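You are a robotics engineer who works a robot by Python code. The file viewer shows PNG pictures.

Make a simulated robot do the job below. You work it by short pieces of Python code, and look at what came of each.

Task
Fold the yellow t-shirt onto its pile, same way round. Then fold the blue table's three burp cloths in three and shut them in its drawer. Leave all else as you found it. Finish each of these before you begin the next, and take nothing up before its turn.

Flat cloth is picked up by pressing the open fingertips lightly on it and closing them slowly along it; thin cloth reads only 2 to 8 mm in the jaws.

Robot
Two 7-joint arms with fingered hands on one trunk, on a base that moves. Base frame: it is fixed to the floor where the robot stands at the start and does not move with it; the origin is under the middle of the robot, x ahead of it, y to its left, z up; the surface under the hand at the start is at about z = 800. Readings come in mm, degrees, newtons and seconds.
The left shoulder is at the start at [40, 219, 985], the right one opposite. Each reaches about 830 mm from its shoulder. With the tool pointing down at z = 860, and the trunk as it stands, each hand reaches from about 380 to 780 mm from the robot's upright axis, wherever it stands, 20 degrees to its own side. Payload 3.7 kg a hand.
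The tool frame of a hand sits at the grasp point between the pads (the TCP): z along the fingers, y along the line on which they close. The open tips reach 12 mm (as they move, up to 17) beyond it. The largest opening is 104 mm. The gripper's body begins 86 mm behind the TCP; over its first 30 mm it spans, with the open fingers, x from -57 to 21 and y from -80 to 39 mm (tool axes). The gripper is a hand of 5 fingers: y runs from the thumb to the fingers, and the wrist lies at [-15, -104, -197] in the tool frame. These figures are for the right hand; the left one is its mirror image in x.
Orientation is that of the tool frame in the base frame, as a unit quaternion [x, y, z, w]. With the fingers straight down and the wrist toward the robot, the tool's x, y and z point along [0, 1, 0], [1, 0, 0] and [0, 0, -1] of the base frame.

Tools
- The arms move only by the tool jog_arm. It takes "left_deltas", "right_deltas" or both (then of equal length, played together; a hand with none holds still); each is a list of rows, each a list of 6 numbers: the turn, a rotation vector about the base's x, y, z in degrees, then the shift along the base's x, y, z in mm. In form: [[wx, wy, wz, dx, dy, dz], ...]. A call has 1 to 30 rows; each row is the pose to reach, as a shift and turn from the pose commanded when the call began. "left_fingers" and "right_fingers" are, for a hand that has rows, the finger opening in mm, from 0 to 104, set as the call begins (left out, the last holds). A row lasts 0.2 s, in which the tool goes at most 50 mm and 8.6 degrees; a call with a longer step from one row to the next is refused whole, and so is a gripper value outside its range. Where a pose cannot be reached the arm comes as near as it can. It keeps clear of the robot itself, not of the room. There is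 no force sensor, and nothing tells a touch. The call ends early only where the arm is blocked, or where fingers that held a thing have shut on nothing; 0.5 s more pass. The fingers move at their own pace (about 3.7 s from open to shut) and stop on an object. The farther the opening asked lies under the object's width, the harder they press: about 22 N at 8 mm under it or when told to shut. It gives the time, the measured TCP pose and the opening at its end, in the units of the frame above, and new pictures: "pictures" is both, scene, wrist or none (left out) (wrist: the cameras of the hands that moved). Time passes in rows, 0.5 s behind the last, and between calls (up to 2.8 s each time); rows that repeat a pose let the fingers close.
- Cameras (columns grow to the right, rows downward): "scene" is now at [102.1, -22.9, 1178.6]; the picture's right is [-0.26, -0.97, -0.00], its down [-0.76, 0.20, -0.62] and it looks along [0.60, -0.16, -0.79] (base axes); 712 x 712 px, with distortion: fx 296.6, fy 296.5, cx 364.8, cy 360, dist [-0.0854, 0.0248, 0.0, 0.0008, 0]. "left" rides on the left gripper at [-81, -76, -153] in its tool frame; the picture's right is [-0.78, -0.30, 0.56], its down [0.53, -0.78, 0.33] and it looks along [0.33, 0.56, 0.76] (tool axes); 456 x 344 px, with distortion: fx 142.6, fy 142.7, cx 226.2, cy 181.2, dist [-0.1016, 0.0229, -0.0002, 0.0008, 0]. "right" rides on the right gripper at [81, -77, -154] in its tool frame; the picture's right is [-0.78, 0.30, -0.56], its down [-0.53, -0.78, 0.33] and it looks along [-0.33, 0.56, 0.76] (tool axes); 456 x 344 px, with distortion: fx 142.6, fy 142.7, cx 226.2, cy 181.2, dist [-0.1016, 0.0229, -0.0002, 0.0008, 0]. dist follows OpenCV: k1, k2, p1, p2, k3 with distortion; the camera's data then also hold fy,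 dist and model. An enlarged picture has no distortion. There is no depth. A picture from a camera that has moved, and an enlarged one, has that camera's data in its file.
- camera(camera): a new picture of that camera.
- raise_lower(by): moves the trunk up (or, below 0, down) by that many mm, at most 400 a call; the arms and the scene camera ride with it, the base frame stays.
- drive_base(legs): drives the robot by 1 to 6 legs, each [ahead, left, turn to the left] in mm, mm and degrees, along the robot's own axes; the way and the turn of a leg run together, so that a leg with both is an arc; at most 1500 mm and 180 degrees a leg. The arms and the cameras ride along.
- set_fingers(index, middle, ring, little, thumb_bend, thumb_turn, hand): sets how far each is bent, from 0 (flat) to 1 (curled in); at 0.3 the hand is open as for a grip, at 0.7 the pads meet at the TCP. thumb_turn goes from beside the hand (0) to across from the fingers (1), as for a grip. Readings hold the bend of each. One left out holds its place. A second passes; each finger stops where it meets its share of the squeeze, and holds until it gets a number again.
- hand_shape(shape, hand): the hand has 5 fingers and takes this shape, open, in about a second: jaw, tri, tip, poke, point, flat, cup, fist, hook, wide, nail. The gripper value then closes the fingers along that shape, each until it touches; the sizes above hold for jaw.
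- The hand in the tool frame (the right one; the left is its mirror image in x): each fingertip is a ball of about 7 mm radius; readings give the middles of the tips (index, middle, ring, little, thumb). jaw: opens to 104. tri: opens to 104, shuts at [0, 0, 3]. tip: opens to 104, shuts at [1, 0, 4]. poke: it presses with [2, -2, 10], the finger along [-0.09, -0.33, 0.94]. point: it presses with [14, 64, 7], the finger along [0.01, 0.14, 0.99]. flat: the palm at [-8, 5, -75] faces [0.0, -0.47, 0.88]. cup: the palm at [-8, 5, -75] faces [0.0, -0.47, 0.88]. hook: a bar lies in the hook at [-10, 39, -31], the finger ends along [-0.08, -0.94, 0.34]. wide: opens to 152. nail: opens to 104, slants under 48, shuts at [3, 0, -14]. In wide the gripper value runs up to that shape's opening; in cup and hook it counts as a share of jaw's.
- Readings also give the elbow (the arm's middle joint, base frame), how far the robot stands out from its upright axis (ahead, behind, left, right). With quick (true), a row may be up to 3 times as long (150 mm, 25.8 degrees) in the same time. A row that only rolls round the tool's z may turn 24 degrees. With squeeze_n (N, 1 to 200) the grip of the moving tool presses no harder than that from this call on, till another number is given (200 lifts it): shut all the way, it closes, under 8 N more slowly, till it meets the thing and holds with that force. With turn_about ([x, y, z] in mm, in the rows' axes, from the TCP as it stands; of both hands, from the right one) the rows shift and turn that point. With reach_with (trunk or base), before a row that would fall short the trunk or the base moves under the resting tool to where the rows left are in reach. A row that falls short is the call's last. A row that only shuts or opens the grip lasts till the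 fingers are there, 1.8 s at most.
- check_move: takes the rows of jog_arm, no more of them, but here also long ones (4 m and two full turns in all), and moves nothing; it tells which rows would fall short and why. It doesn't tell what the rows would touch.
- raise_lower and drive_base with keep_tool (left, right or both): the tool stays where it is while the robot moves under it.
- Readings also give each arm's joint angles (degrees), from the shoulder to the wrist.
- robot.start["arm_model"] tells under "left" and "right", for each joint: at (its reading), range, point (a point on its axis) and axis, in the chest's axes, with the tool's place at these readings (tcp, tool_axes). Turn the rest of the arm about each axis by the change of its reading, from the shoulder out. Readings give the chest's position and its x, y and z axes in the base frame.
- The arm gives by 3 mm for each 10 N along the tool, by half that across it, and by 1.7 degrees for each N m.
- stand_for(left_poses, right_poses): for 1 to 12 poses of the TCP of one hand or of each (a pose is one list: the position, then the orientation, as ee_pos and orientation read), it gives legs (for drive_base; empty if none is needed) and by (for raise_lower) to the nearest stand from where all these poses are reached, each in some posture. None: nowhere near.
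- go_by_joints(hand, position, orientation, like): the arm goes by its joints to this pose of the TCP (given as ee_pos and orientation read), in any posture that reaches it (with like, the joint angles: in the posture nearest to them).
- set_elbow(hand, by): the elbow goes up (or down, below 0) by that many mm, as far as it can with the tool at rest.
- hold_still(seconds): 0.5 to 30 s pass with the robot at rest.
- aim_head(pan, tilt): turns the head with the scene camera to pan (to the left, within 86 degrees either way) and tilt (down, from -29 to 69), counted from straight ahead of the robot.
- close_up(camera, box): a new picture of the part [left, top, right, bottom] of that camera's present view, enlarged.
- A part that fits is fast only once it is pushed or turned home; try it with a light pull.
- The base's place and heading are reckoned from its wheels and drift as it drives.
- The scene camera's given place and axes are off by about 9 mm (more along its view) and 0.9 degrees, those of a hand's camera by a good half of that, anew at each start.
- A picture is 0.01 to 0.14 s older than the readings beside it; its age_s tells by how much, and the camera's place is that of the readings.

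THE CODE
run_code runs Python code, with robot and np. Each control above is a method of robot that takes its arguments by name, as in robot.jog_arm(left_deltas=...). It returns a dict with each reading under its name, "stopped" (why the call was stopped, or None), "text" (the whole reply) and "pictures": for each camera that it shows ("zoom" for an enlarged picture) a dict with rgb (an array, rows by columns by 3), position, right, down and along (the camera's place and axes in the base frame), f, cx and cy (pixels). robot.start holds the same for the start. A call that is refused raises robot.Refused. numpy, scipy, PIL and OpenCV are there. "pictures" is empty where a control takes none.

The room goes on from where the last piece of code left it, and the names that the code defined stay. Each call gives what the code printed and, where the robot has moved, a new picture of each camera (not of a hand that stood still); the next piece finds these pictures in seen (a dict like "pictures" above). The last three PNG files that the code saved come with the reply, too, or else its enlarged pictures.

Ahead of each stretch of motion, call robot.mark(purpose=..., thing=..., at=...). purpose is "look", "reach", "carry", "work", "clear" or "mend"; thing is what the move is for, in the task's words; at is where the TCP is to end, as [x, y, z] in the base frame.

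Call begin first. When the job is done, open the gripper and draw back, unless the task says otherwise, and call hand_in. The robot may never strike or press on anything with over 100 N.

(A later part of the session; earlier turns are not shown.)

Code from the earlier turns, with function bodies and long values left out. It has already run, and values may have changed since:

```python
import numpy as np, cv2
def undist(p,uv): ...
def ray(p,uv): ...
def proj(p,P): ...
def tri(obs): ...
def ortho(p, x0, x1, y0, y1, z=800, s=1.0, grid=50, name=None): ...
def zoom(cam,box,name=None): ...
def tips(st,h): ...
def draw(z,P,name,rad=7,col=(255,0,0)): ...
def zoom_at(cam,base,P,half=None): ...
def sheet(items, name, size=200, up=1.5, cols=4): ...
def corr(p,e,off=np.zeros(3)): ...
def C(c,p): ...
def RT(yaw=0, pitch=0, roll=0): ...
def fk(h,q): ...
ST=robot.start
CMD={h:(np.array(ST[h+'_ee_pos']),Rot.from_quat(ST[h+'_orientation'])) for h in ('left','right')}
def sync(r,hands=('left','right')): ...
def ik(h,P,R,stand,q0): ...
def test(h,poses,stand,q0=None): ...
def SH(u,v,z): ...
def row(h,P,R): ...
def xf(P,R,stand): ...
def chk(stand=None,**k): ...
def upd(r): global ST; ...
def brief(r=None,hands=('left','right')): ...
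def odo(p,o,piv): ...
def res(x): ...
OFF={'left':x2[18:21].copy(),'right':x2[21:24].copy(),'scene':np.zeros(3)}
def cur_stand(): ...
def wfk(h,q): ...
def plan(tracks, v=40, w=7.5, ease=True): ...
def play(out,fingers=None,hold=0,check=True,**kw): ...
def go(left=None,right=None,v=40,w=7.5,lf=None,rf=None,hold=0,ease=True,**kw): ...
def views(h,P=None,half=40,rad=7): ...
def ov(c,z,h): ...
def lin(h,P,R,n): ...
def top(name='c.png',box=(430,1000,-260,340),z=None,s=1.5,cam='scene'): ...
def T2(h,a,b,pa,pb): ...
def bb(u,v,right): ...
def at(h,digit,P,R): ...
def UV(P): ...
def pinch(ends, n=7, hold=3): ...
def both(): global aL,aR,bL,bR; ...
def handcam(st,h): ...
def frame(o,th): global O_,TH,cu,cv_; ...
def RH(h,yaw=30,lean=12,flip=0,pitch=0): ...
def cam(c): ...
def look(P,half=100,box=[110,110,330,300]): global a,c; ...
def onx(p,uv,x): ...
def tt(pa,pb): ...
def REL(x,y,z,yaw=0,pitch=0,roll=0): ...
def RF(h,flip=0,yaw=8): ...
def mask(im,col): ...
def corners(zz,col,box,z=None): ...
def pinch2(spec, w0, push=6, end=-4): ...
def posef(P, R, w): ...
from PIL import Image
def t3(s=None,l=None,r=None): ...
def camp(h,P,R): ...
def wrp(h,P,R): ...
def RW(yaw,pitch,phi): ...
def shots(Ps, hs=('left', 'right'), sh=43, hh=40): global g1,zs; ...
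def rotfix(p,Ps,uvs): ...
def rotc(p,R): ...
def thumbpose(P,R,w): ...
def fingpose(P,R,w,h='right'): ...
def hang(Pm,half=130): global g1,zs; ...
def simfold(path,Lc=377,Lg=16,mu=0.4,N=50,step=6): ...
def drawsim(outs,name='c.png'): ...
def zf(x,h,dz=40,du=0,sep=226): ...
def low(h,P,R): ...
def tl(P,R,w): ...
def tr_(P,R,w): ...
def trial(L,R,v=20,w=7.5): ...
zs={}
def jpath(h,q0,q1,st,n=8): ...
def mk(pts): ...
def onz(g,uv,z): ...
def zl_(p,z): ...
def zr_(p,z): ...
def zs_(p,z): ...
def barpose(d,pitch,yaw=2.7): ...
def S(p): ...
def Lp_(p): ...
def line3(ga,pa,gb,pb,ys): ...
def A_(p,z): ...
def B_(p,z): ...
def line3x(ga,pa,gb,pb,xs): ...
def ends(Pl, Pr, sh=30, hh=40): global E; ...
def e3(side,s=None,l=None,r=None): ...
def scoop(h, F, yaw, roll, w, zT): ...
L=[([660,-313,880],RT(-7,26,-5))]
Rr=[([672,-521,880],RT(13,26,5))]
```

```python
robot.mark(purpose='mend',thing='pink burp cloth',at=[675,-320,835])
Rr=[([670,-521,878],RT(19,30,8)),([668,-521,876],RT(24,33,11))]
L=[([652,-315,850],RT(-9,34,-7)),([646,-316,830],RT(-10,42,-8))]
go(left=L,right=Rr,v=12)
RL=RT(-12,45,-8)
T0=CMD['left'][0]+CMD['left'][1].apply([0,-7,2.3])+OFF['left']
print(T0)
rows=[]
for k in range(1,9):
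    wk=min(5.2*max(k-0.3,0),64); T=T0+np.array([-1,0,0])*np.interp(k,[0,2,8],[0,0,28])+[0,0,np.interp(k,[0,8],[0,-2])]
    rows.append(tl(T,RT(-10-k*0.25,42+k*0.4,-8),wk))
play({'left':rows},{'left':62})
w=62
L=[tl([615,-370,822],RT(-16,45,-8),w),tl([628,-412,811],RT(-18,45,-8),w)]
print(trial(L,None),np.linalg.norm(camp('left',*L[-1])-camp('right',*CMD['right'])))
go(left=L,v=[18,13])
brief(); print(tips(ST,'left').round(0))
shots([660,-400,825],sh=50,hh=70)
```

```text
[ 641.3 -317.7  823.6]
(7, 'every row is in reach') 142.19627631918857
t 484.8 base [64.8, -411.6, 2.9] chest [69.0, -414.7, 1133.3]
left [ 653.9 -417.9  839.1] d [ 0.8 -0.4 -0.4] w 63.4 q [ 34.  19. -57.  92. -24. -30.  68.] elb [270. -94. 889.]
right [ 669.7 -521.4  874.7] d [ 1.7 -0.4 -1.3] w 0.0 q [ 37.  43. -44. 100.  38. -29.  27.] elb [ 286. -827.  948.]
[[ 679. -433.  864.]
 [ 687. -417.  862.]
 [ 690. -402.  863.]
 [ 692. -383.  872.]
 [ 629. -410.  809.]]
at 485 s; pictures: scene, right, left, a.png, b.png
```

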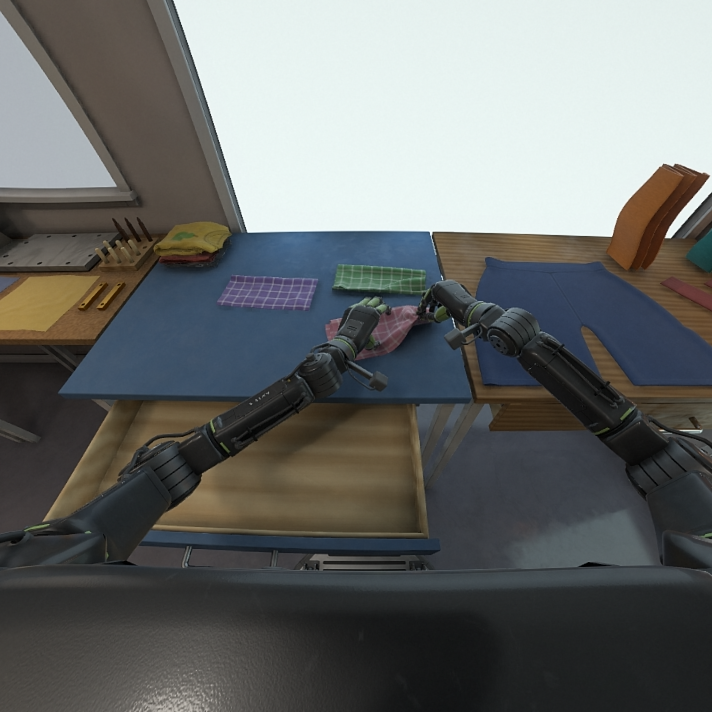

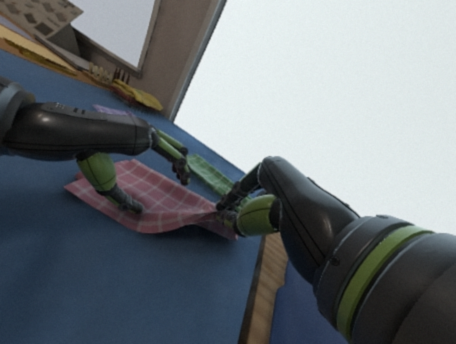

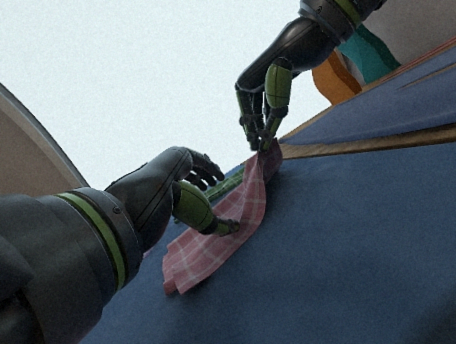

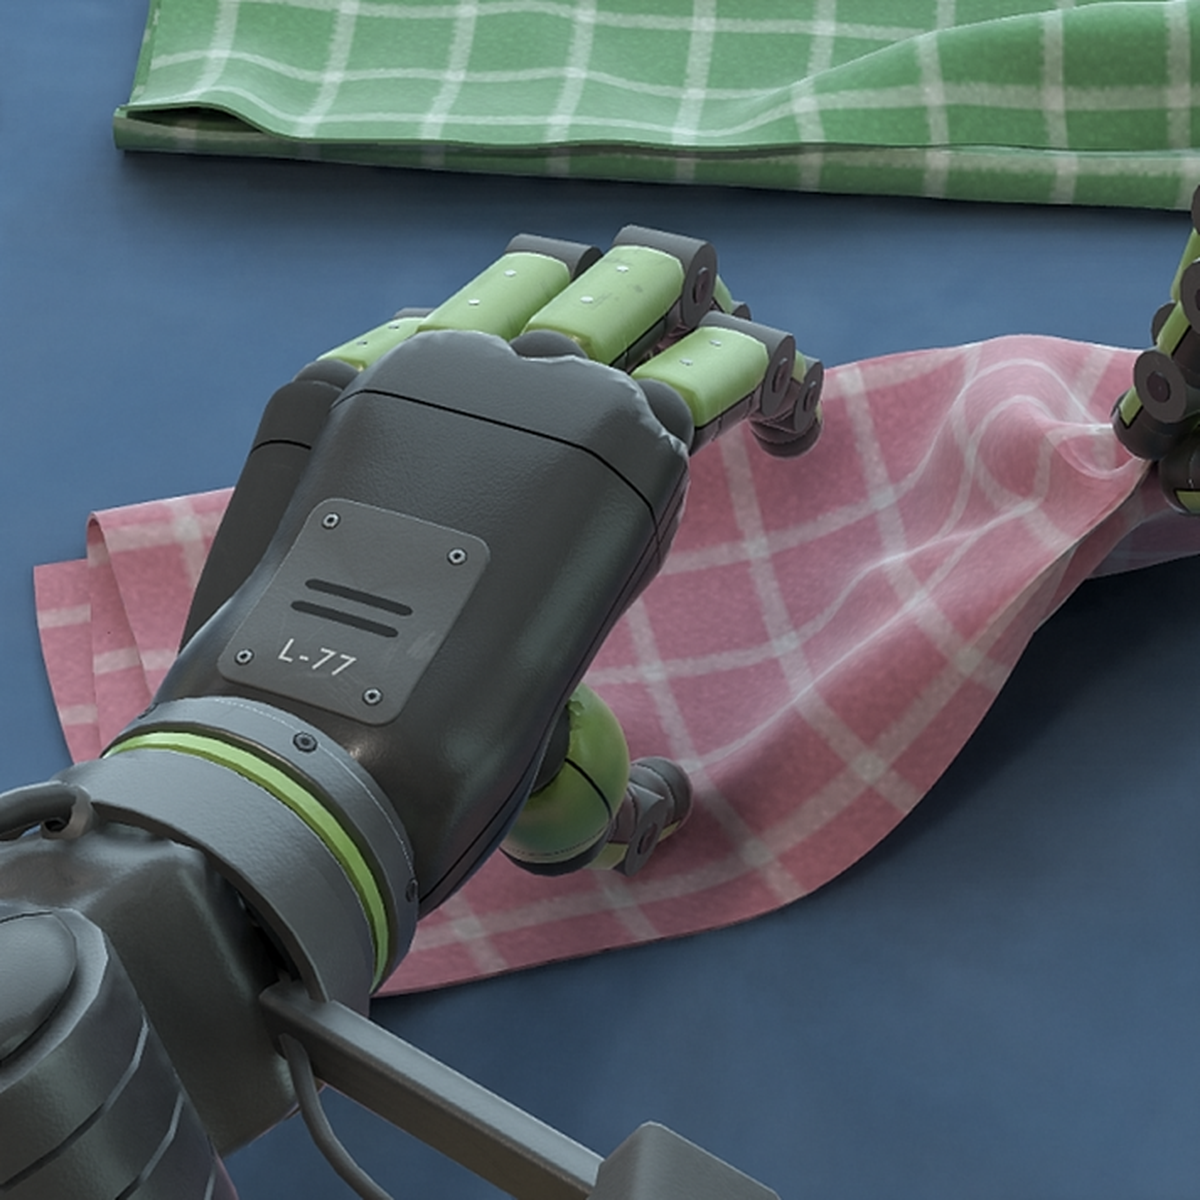

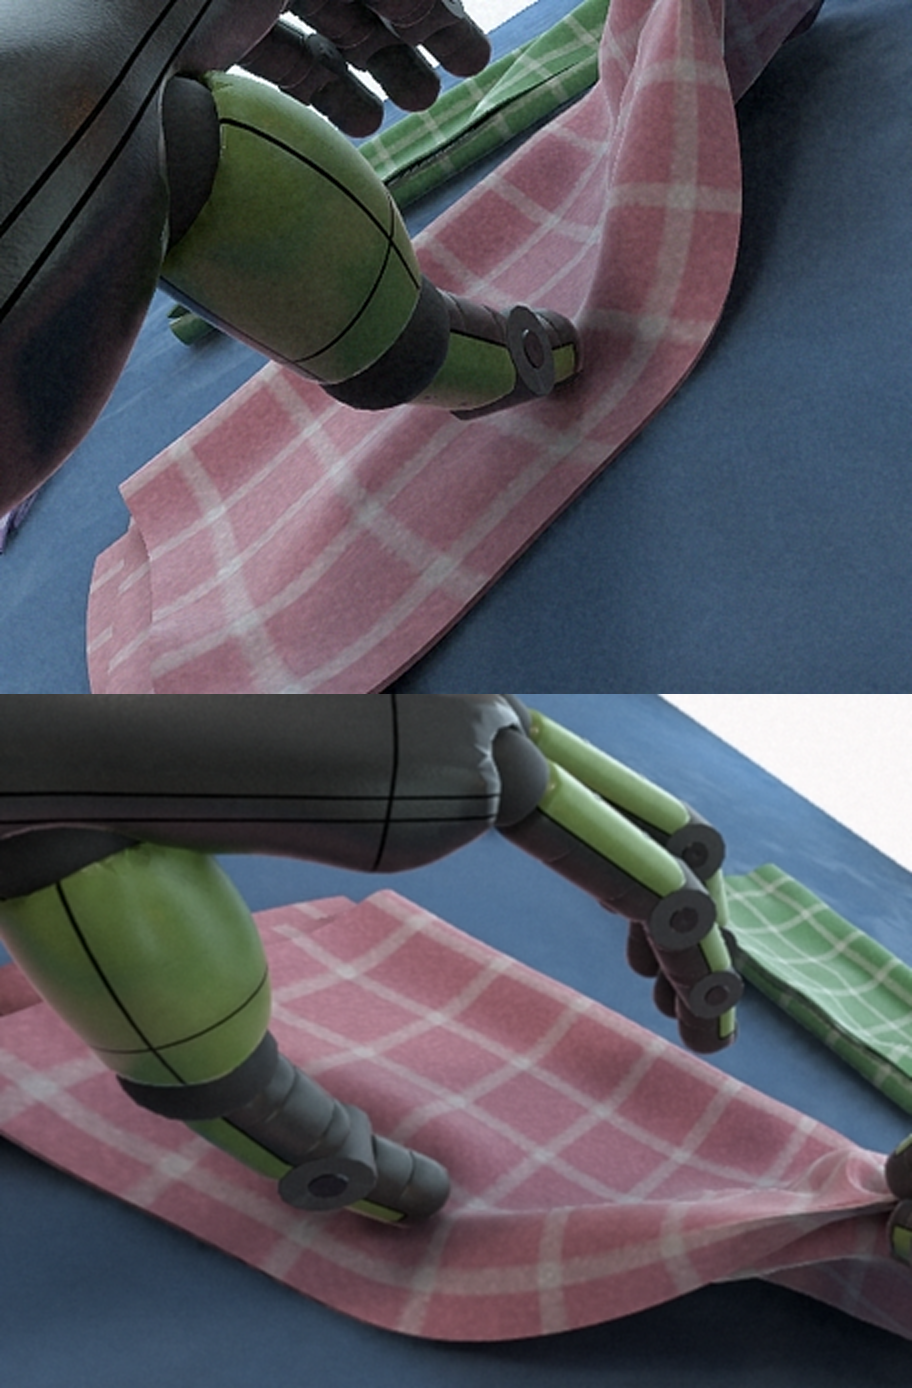

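```python
w=62
L=[tl([626,-412,832],RT(-18,45,-8),w),tl([590,-418,842],RT(-18,45,-8),w),tl([560,-425,835],RT(-18,45,-8),w)]
print(trial(L,None))
go(left=L,v=[12,18,16])
brief(hands=['left'])
shots([650,-415,820],sh=66,hh=95)
```

```text
(6, 'every row is in reach')
t 486.6 base [64.8, -411.6, 2.9] chest [68.7, -414.7, 1133.5]
left [ 585.9 -430.8  863.6] d [ 0.8 -0.3  0.1] w 63.4 q [ 30.  23. -60. 108. -24. -42.  66.] elb [247. -78. 880.]
at 487 s; pictures: scene, left, a.png, b.png
```

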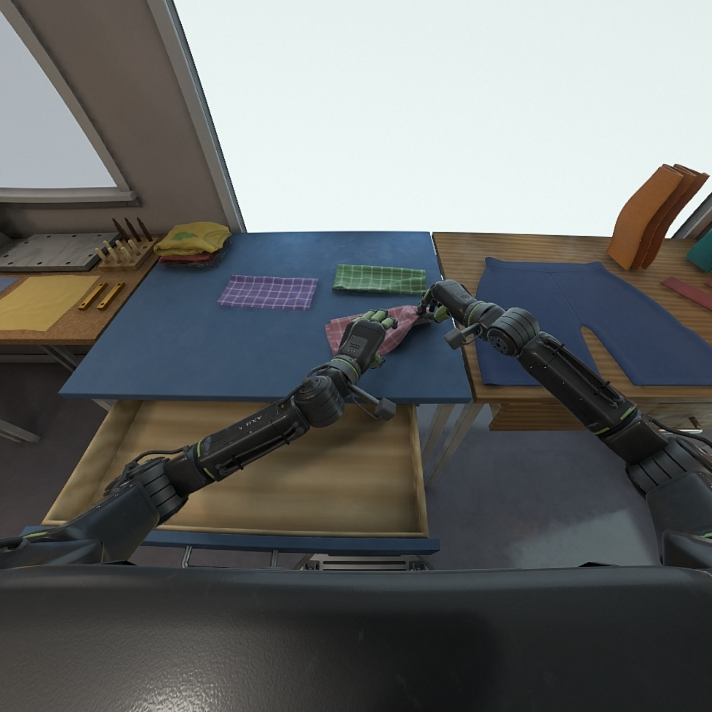

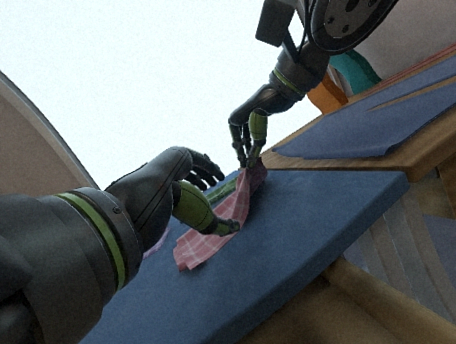

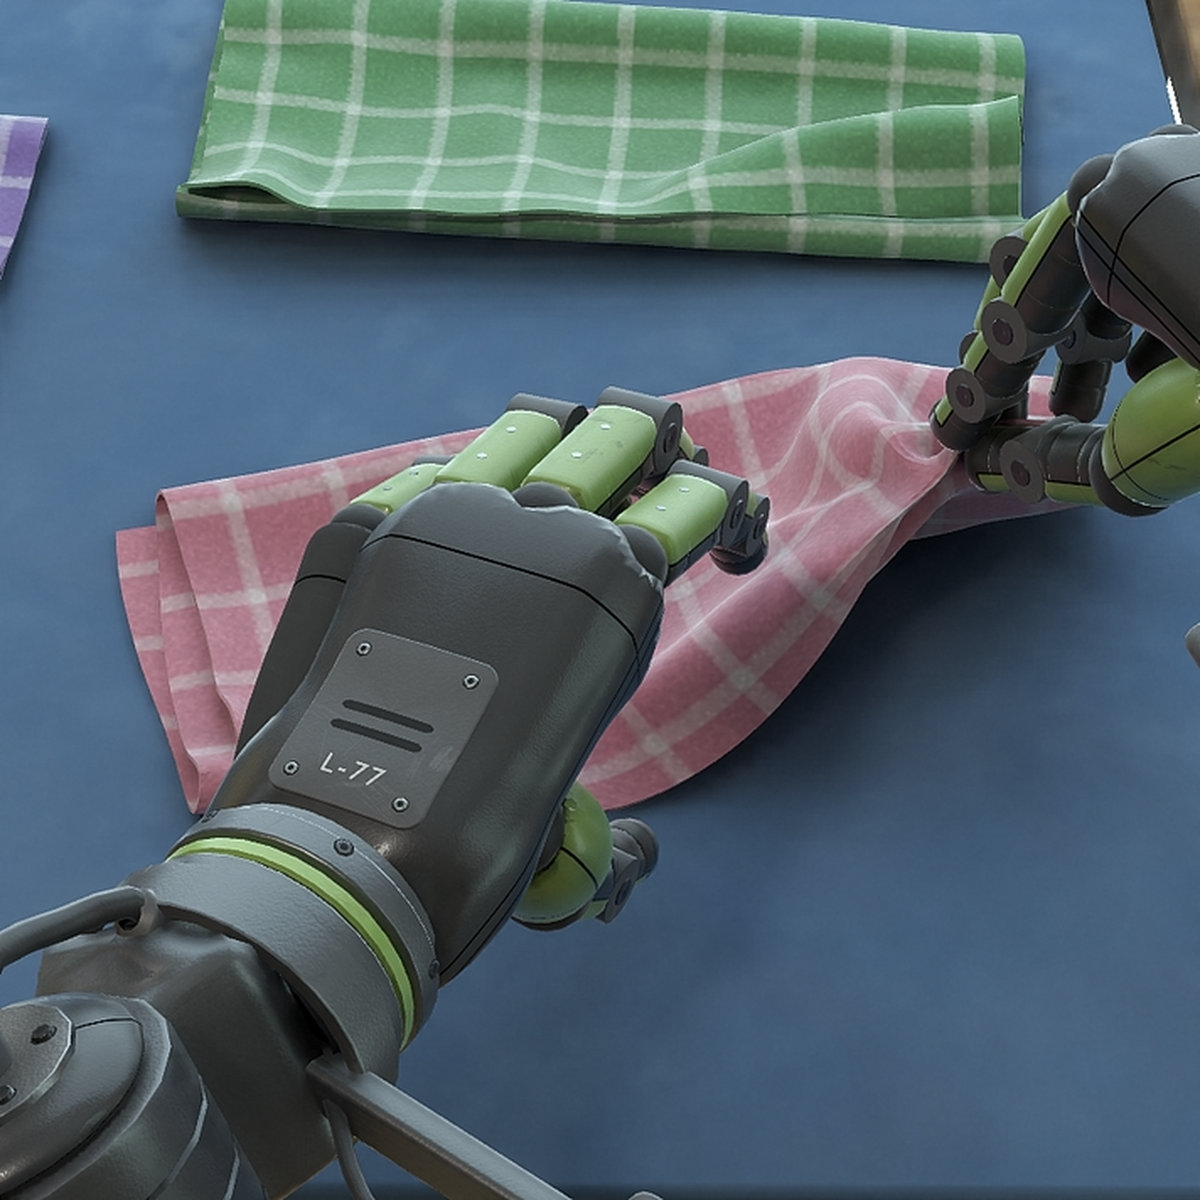

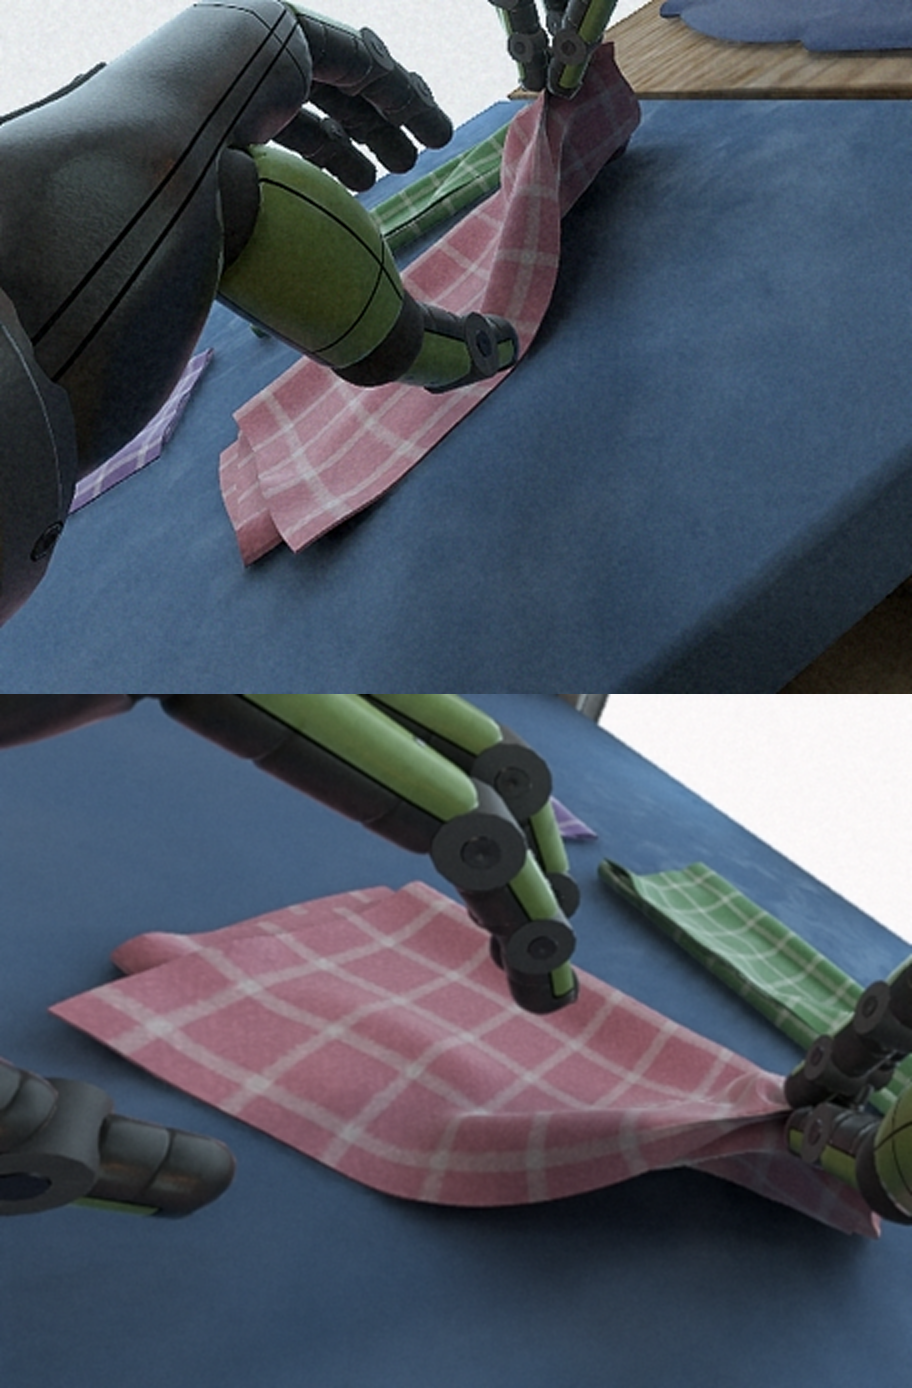

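```python
w=62
L=[tl([555,-420,815],RT(-16,45,-8),w)]; Rr=[([650,-524,912],RT(22,33,11))]
print(trial(L,Rr))
go(left=L,right=Rr,v=10,hold=1)
brief()
shots([630,-415,820],sh=60,hh=85)
```

```text
(4, 'every row is in reach')
t 488.8 base [64.8, -411.6, 2.9] chest [68.6, -414.7, 1133.5]
left [ 580.9 -425.9  842.9] d [ 0.5 -1.2 -0.6] w 63.4 q [ 26.  22. -58. 107. -30. -40.  68.] elb [229. -84. 867.]
right [ 652.  -524.9  911.2] d [ 2.  -0.9 -0.8] w 0.0 q [ 35.  44. -40. 108.  35. -37.  32.] elb [ 279. -835.  951.]
at 489 s; pictures: scene, right, left, a.png, b.png
```

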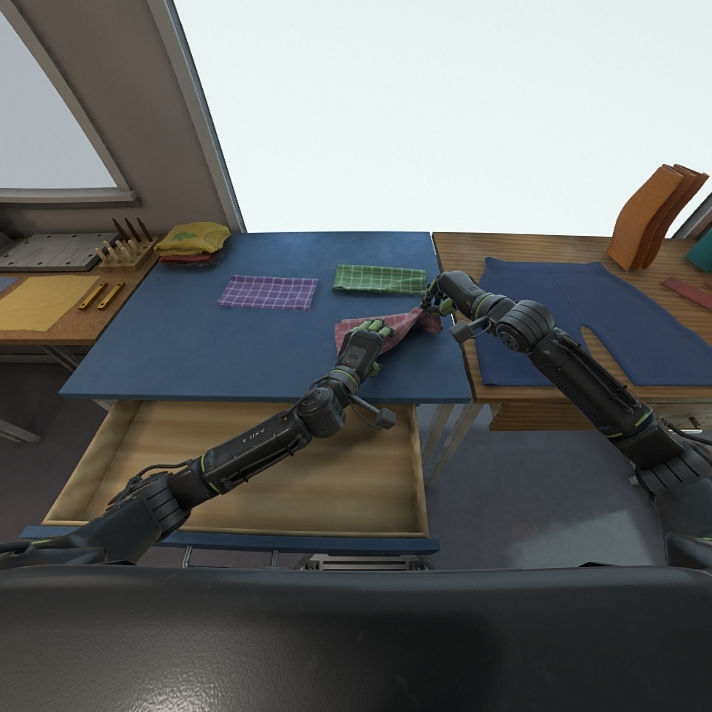

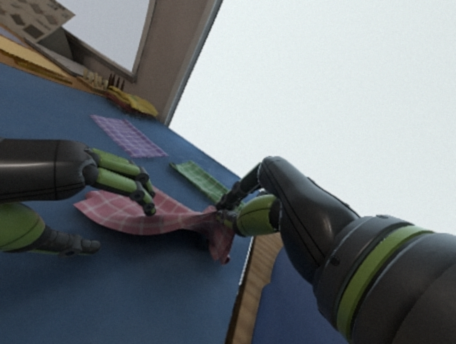

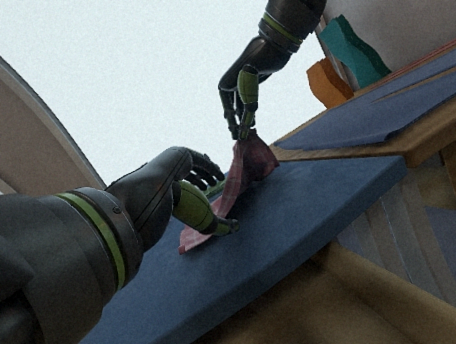

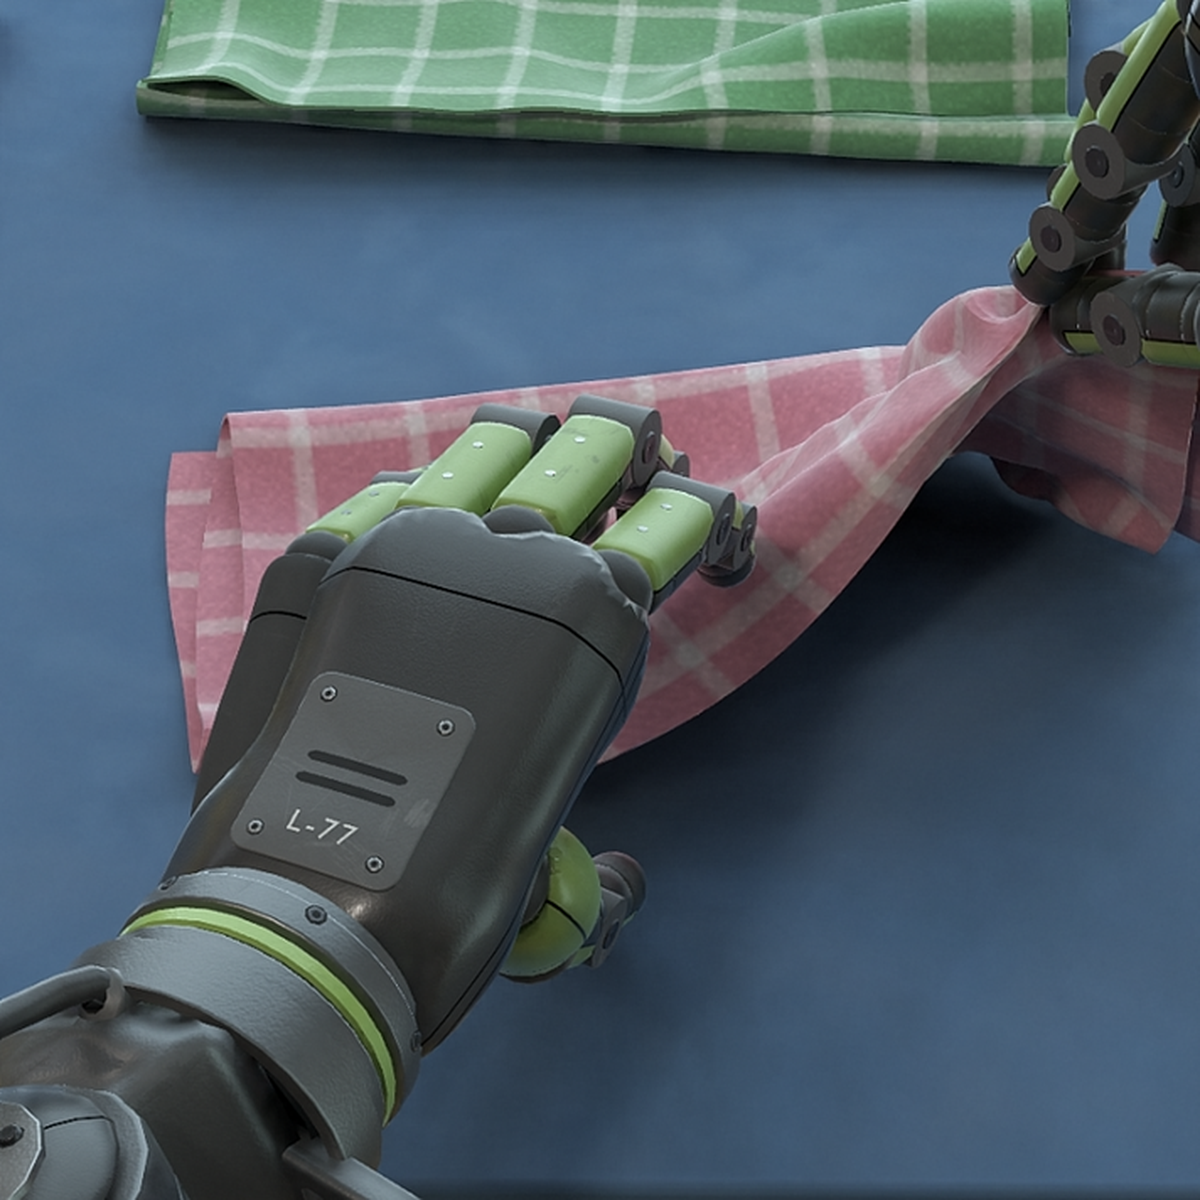

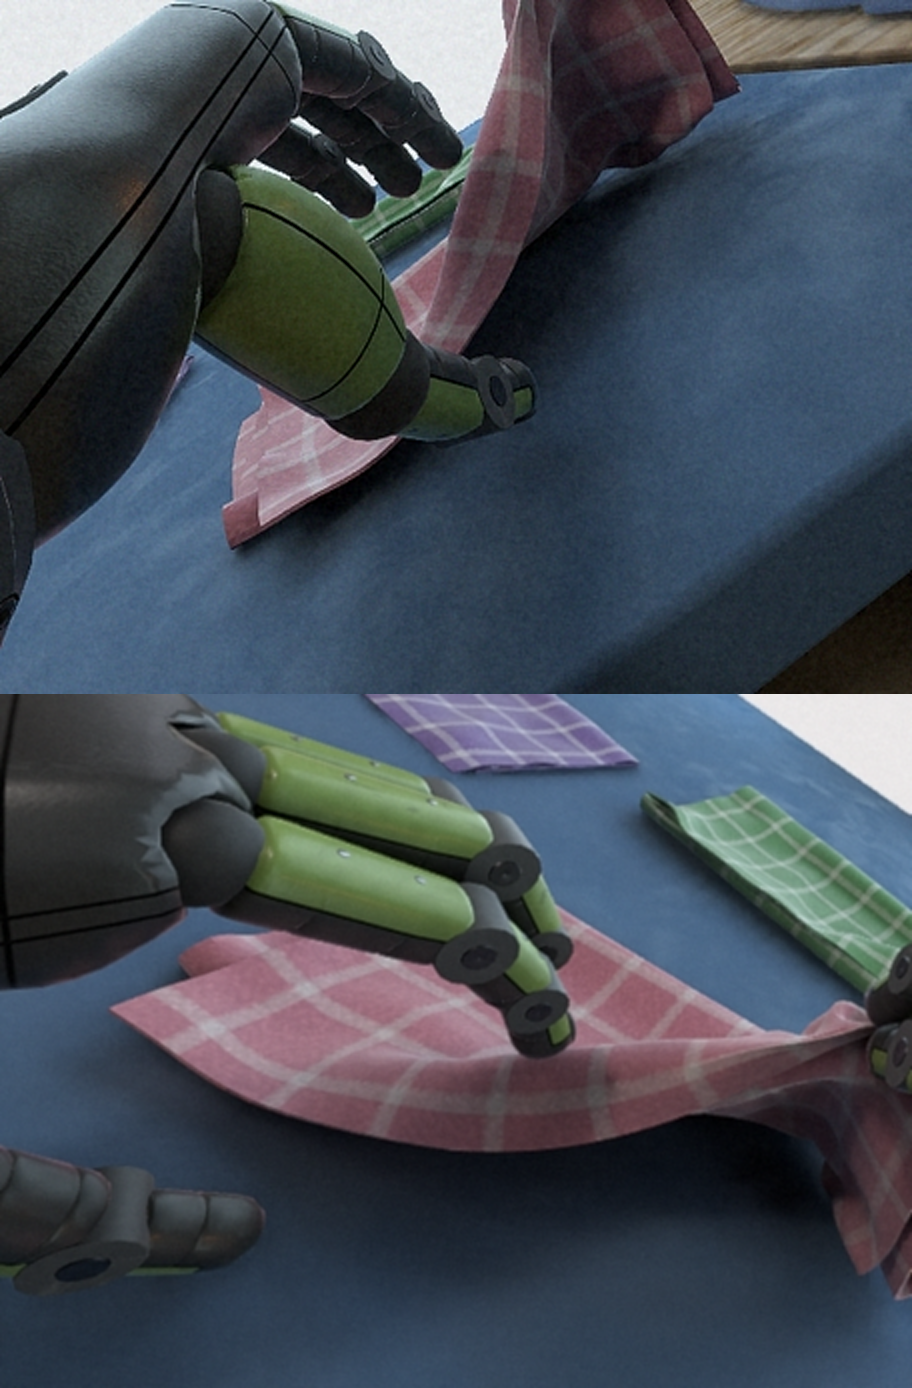

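```python
print('thumb',t3(s=(615,882),l=(510,388),r=(228,1232)),tips(ST,'left')[4].round(0))
print('hem corner',t3(l=(262,527),r=(110,1010)),'fold corner',t3(s=(195,773),l=(232,548),r=(180,965)))
print('s2',t3(l=(400,437),r=(262,1107)))
print('s4',t3(s=(718,697),l=(476,330),r=(492,1151)))
print('s5',t3(s=(820,612),l=(515,262),r=(600,1139)))
print('s6',t3(s=(905,510),l=(540,185),r=(690,1113)))
print('X4',t3(s=(687,660),l=(447,325),r=(497,1105)),'X5',t3(s=(790,578),l=(483,250),r=(596,1098)))
print('s3 on z',zr_((378,1141),800),zr_((378,1141),810))
```

```text
thumb (array([ 561.2, -423.7,  810.3]), [1.7, 2.4, 2.1]) [ 556. -419.  813.]
hem corner (array([ 573.7, -348.3,  811. ]), [2.7, 2.7]) fold corner (array([ 598. , -325. ,  797.9]), [2.1, 3.6, 3.5])
s2 (array([ 586. , -389.5,  804.4]), [3.7, 3.7])
s4 (array([ 616.2, -435.8,  808. ]), [10.3, 16.1, 6.2])
s5 (array([ 638.6, -458.2,  814. ]), [11.8, 14.5, 3.1])
s6 (array([ 656.4, -478.3,  829.6]), [10.7, 9.8, 2.1])
X4 (array([ 622.4, -427.6,  813.7]), [10.9, 15.5, 4.8]) X5 (array([ 639.5, -450.3,  824.5]), [11.7, 14.0, 2.6])
s3 on z [ 600.5 -417.4  800. ] [ 595.4 -422.8  810. ]
at 489 s; pictures: none, as the robot has not moved
```

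```python
for nm,s_,r_ in [('s4',(718,697),(492,1151)),('s5',(820,612),(600,1139)),('s6',(905,510),(690,1113)),('X4',(687,660),(497,1105)),('X5',(790,578),(596,1098))]:
    X,e=t3(s=s_,r=r_); print(nm,X,e,(proj(zs['left'],[X])[0]*2).round(0))
print(t3(s=(718,697),l=(470,350),r=(492,1151)))
b=cam('left'); z=C('left',zoom_at('left',b,[610,-430,815],45)); im=cv2.resize(z['rgb'],None,fx=2.4,fy=2.4,interpolation=cv2.INTER_CUBIC)
Image.fromarray(np.clip((im/255.)**0.55*255,0,255).astype(np.uint8)).save('c.png')
```

```text
s4 [ 610.9 -445.7  815. ] [0.1, 0.1] [536. 277.]
s5 [ 623.2 -467.9  832.2] [0.3, 0.3] [556. 191.]
s6 [ 631.3 -485.1  856.2] [1.2, 1.2] [556. 103.]
X4 [ 615.5 -437.9  823.1] [0.7, 0.7] [500. 267.]
X5 [ 624.7 -460.3  841.6] [0.3, 0.3] [522. 180.]
(array([ 618.9, -433.4,  803.3]), [13.1, 19.2, 6.6])
at 489 s; pictures: c.png
```

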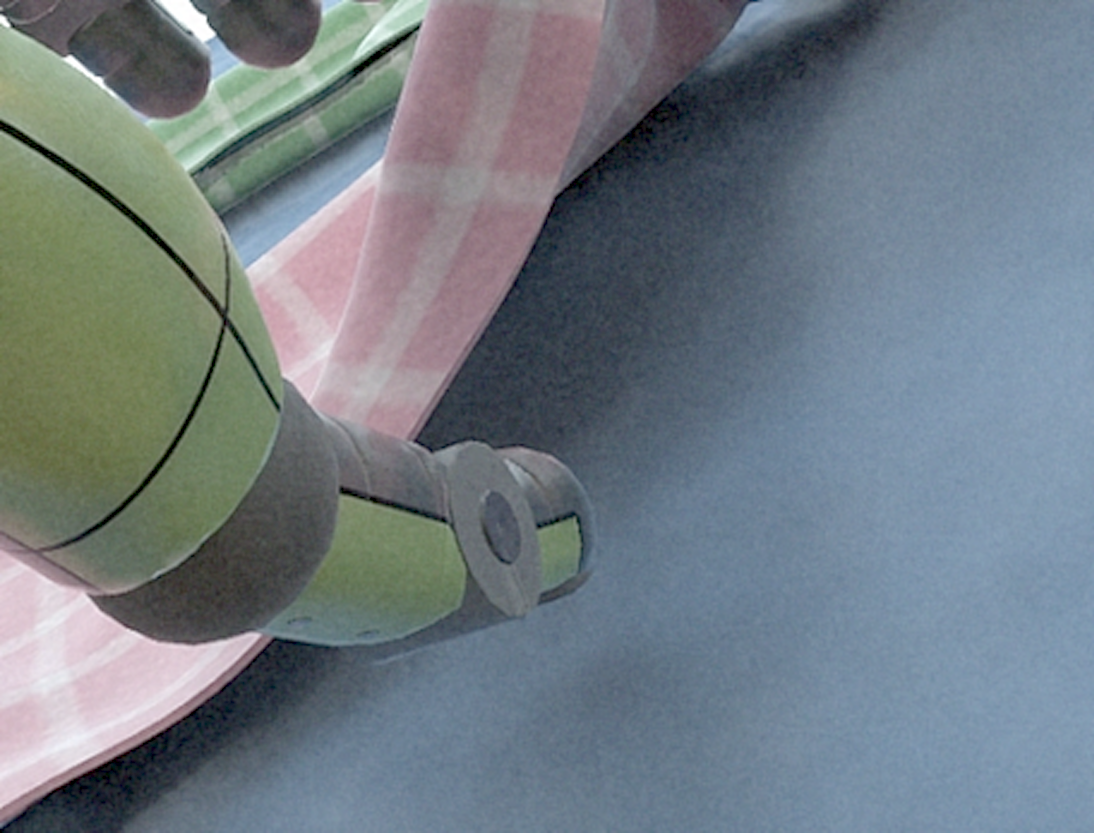

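```python
w=84
R1=RT(-2,50,-8)
L=[thumbpose([572,-452,811],RT(-8,49,-8),70),thumbpose([597,-463,809],R1,w),thumbpose([655,-444,808.5],R1,w),thumbpose([646,-400,808.5],RT(2,50,-8),w),thumbpose([628,-349,809],RT(6,50,-8),w)]
print(trial(L,None,v=12)); test('left',L,cur_stand())
print([round(np.linalg.norm(camp('left',*p)-camp('right',*CMD['right']))) for p in L],[ (p[0]+p[1].apply([-6,w/2+7,3])).round(0) for p in L],tips(ST,'right')[0])
print([wrp('left',*p).round(0) for p in L])
```

```text
(21, 'every row is in reach')
left [ 597.6 -455.3  844.2] [ 27.  12. -62.  99. -46. -48.  78.] err 0.0 elbow [ 241. -134.  858.]
left [ 626.7 -463.7  848. ] [ 32.   8. -65.  91. -49. -55.  84.] err 0.0 elbow [ 269. -160.  870.]
left [ 684.7 -444.7  847.5] [ 39.   8. -65.  81. -46. -49.  89.] err 0.0 elbow [ 301. -156.  894.]
left [ 675.7 -398.6  847.5] [ 35.  13. -62.  87. -46. -51.  87.] err 0.0 elbow [ 281. -131.  884.]
left [ 657.6 -345.6  848. ] [ 29.  18. -55.  95. -47. -52.  83.] err 0.0 elbow [ 248. -104.  870.]
[144, 123, 124, 138, 162] [array([ 630., -466.,  880.]), array([ 660., -471.,  884.]), array([ 718., -452.,  884.]), array([ 709., -404.,  884.]), array([ 691., -348.,  884.])] [ 651.  -516.9  909.3]
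[array([ 392., -384.,  892.]), array([ 414., -414.,  892.]), array([ 472., -395.,  892.]), array([ 460., -364.,  892.]), array([ 440., -326.,  892.])]
at 489 s; pictures: scene
```

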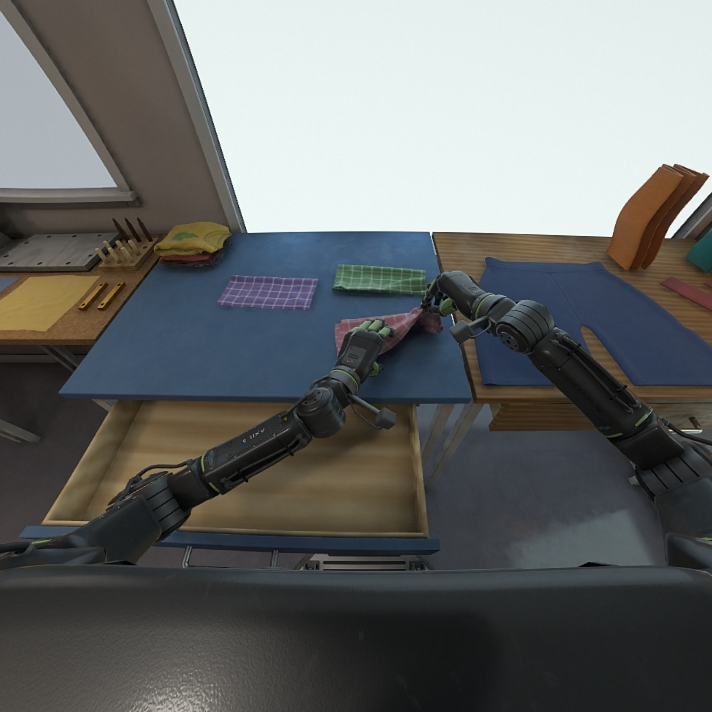

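```python
go(left=L[:3],v=[10,9,12],lf=w)
brief(hands=['left'])
shots([635,-430,820],sh=56,hh=75)
```

```text
t 492.0 base [64.8, -411.6, 2.9] chest [68.9, -415.4, 1133.0]
left [ 685.7 -446.   847.2] d [ 1.  -1.3 -0.3] w 83.8 q [ 31.   3. -53.  81. -50. -41.  80.] elb [ 270. -182.  869.]
at 492 s; pictures: scene, left, a.png, b.png
```

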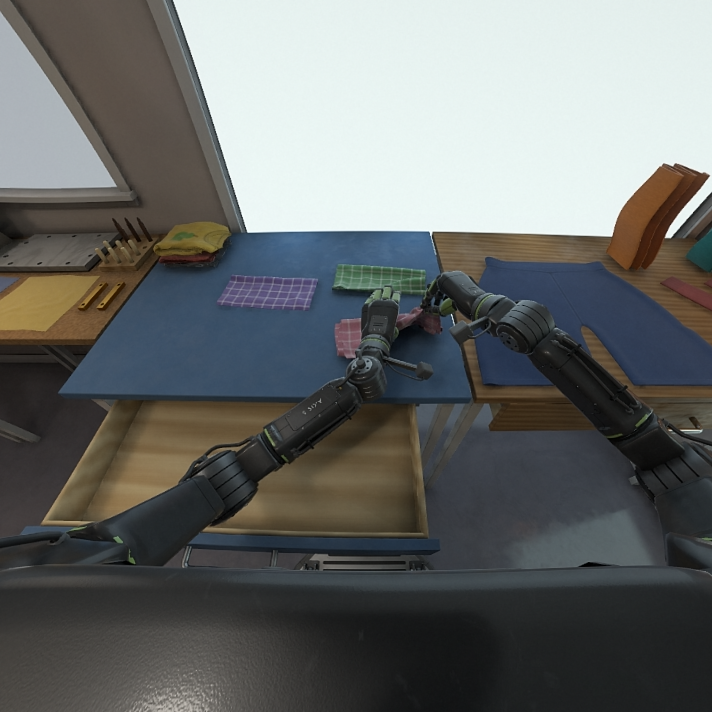

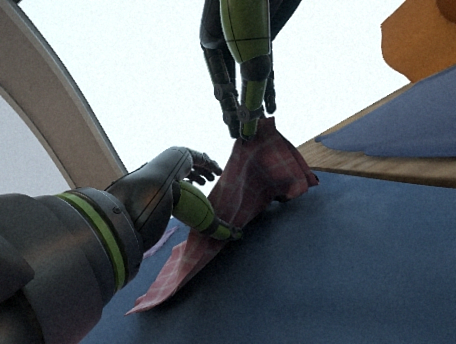

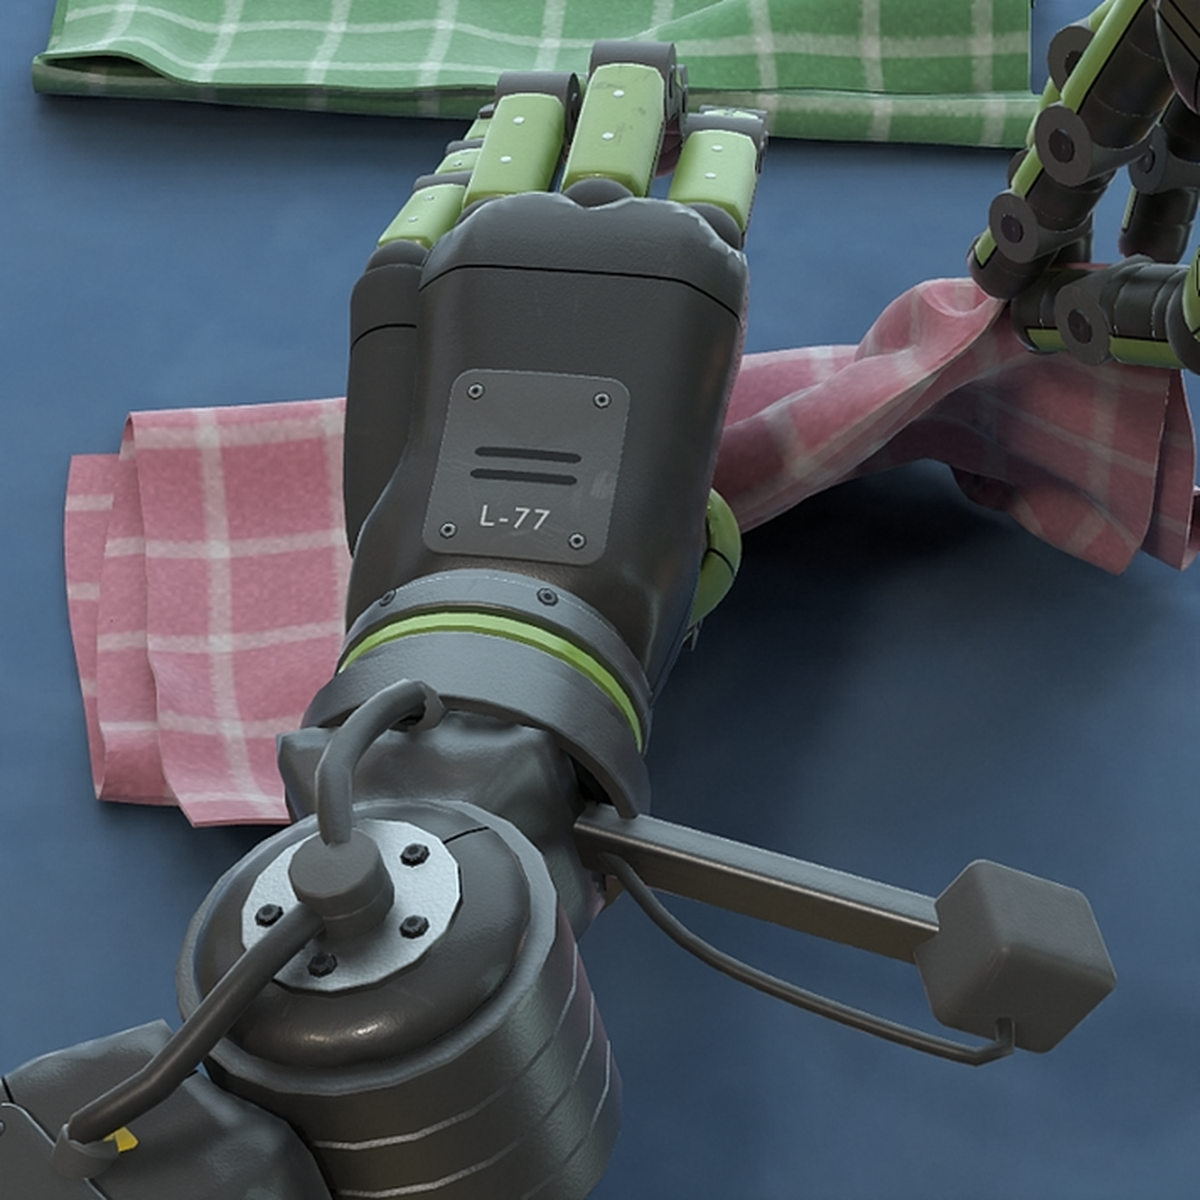

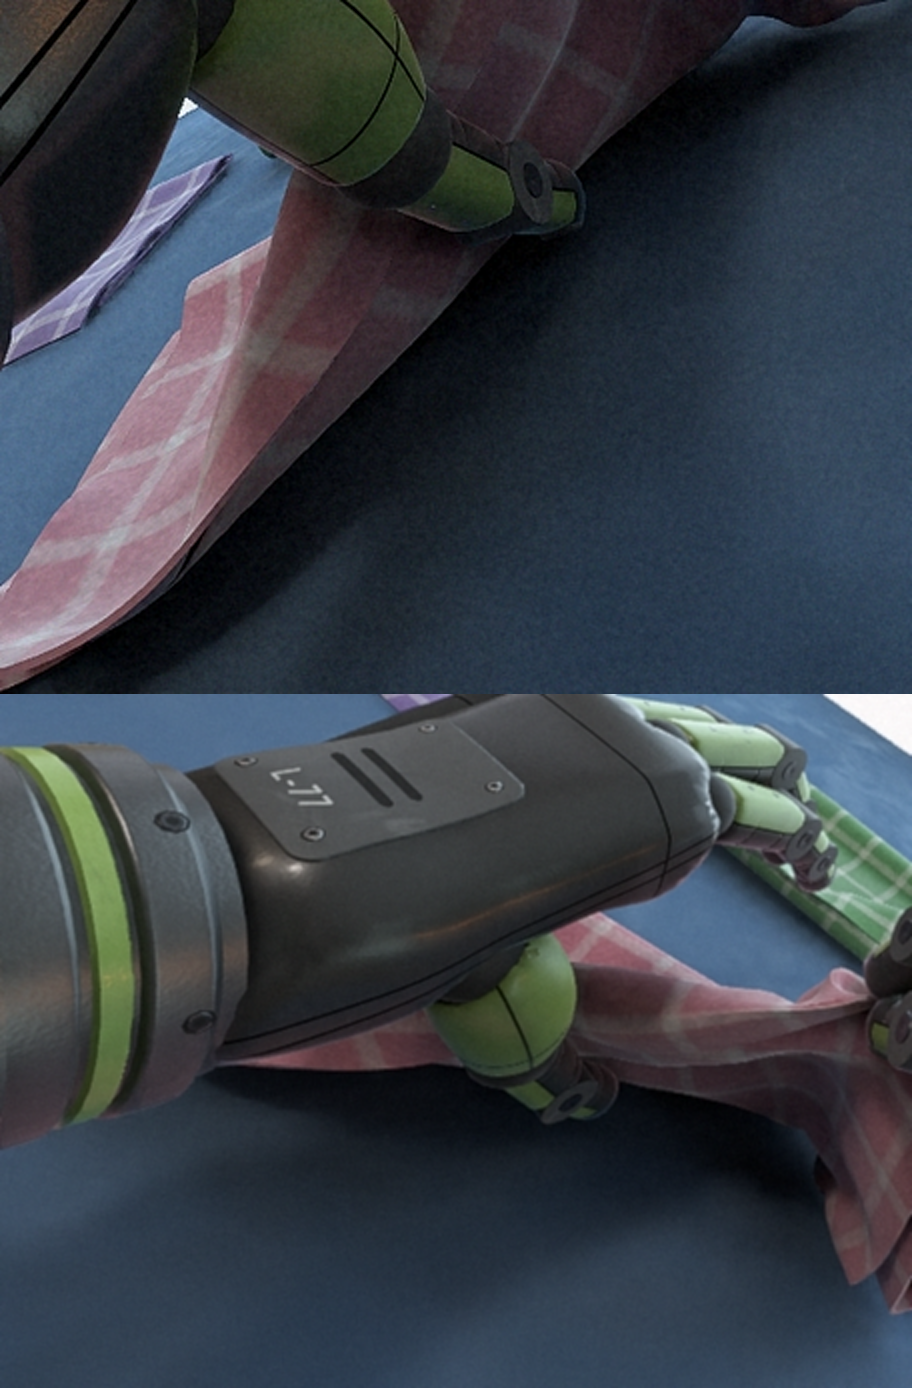

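```python
L=[thumbpose([645,-410,808.5],RT(2,54,-8),w),thumbpose([634,-378,808.5],RT(4,56,-8),w)]
print(trial(L,None,v=12))
go(left=L,v=10)
brief(hands=['left'])
shots([625,-385,820],sh=50,hh=70)
```

```text
(8, 'every row is in reach')
t 494.4 base [64.8, -411.6, 2.9] chest [68.7, -415.1, 1133.0]
left [ 660.1 -377.1  849.5] d [ 0.7 -1.2 -0.9] w 83.8 q [ 23.  10. -50.  90. -62. -44.  86.] elb [ 229. -144.  850.]
at 494 s; pictures: scene, left, a.png, b.png
```

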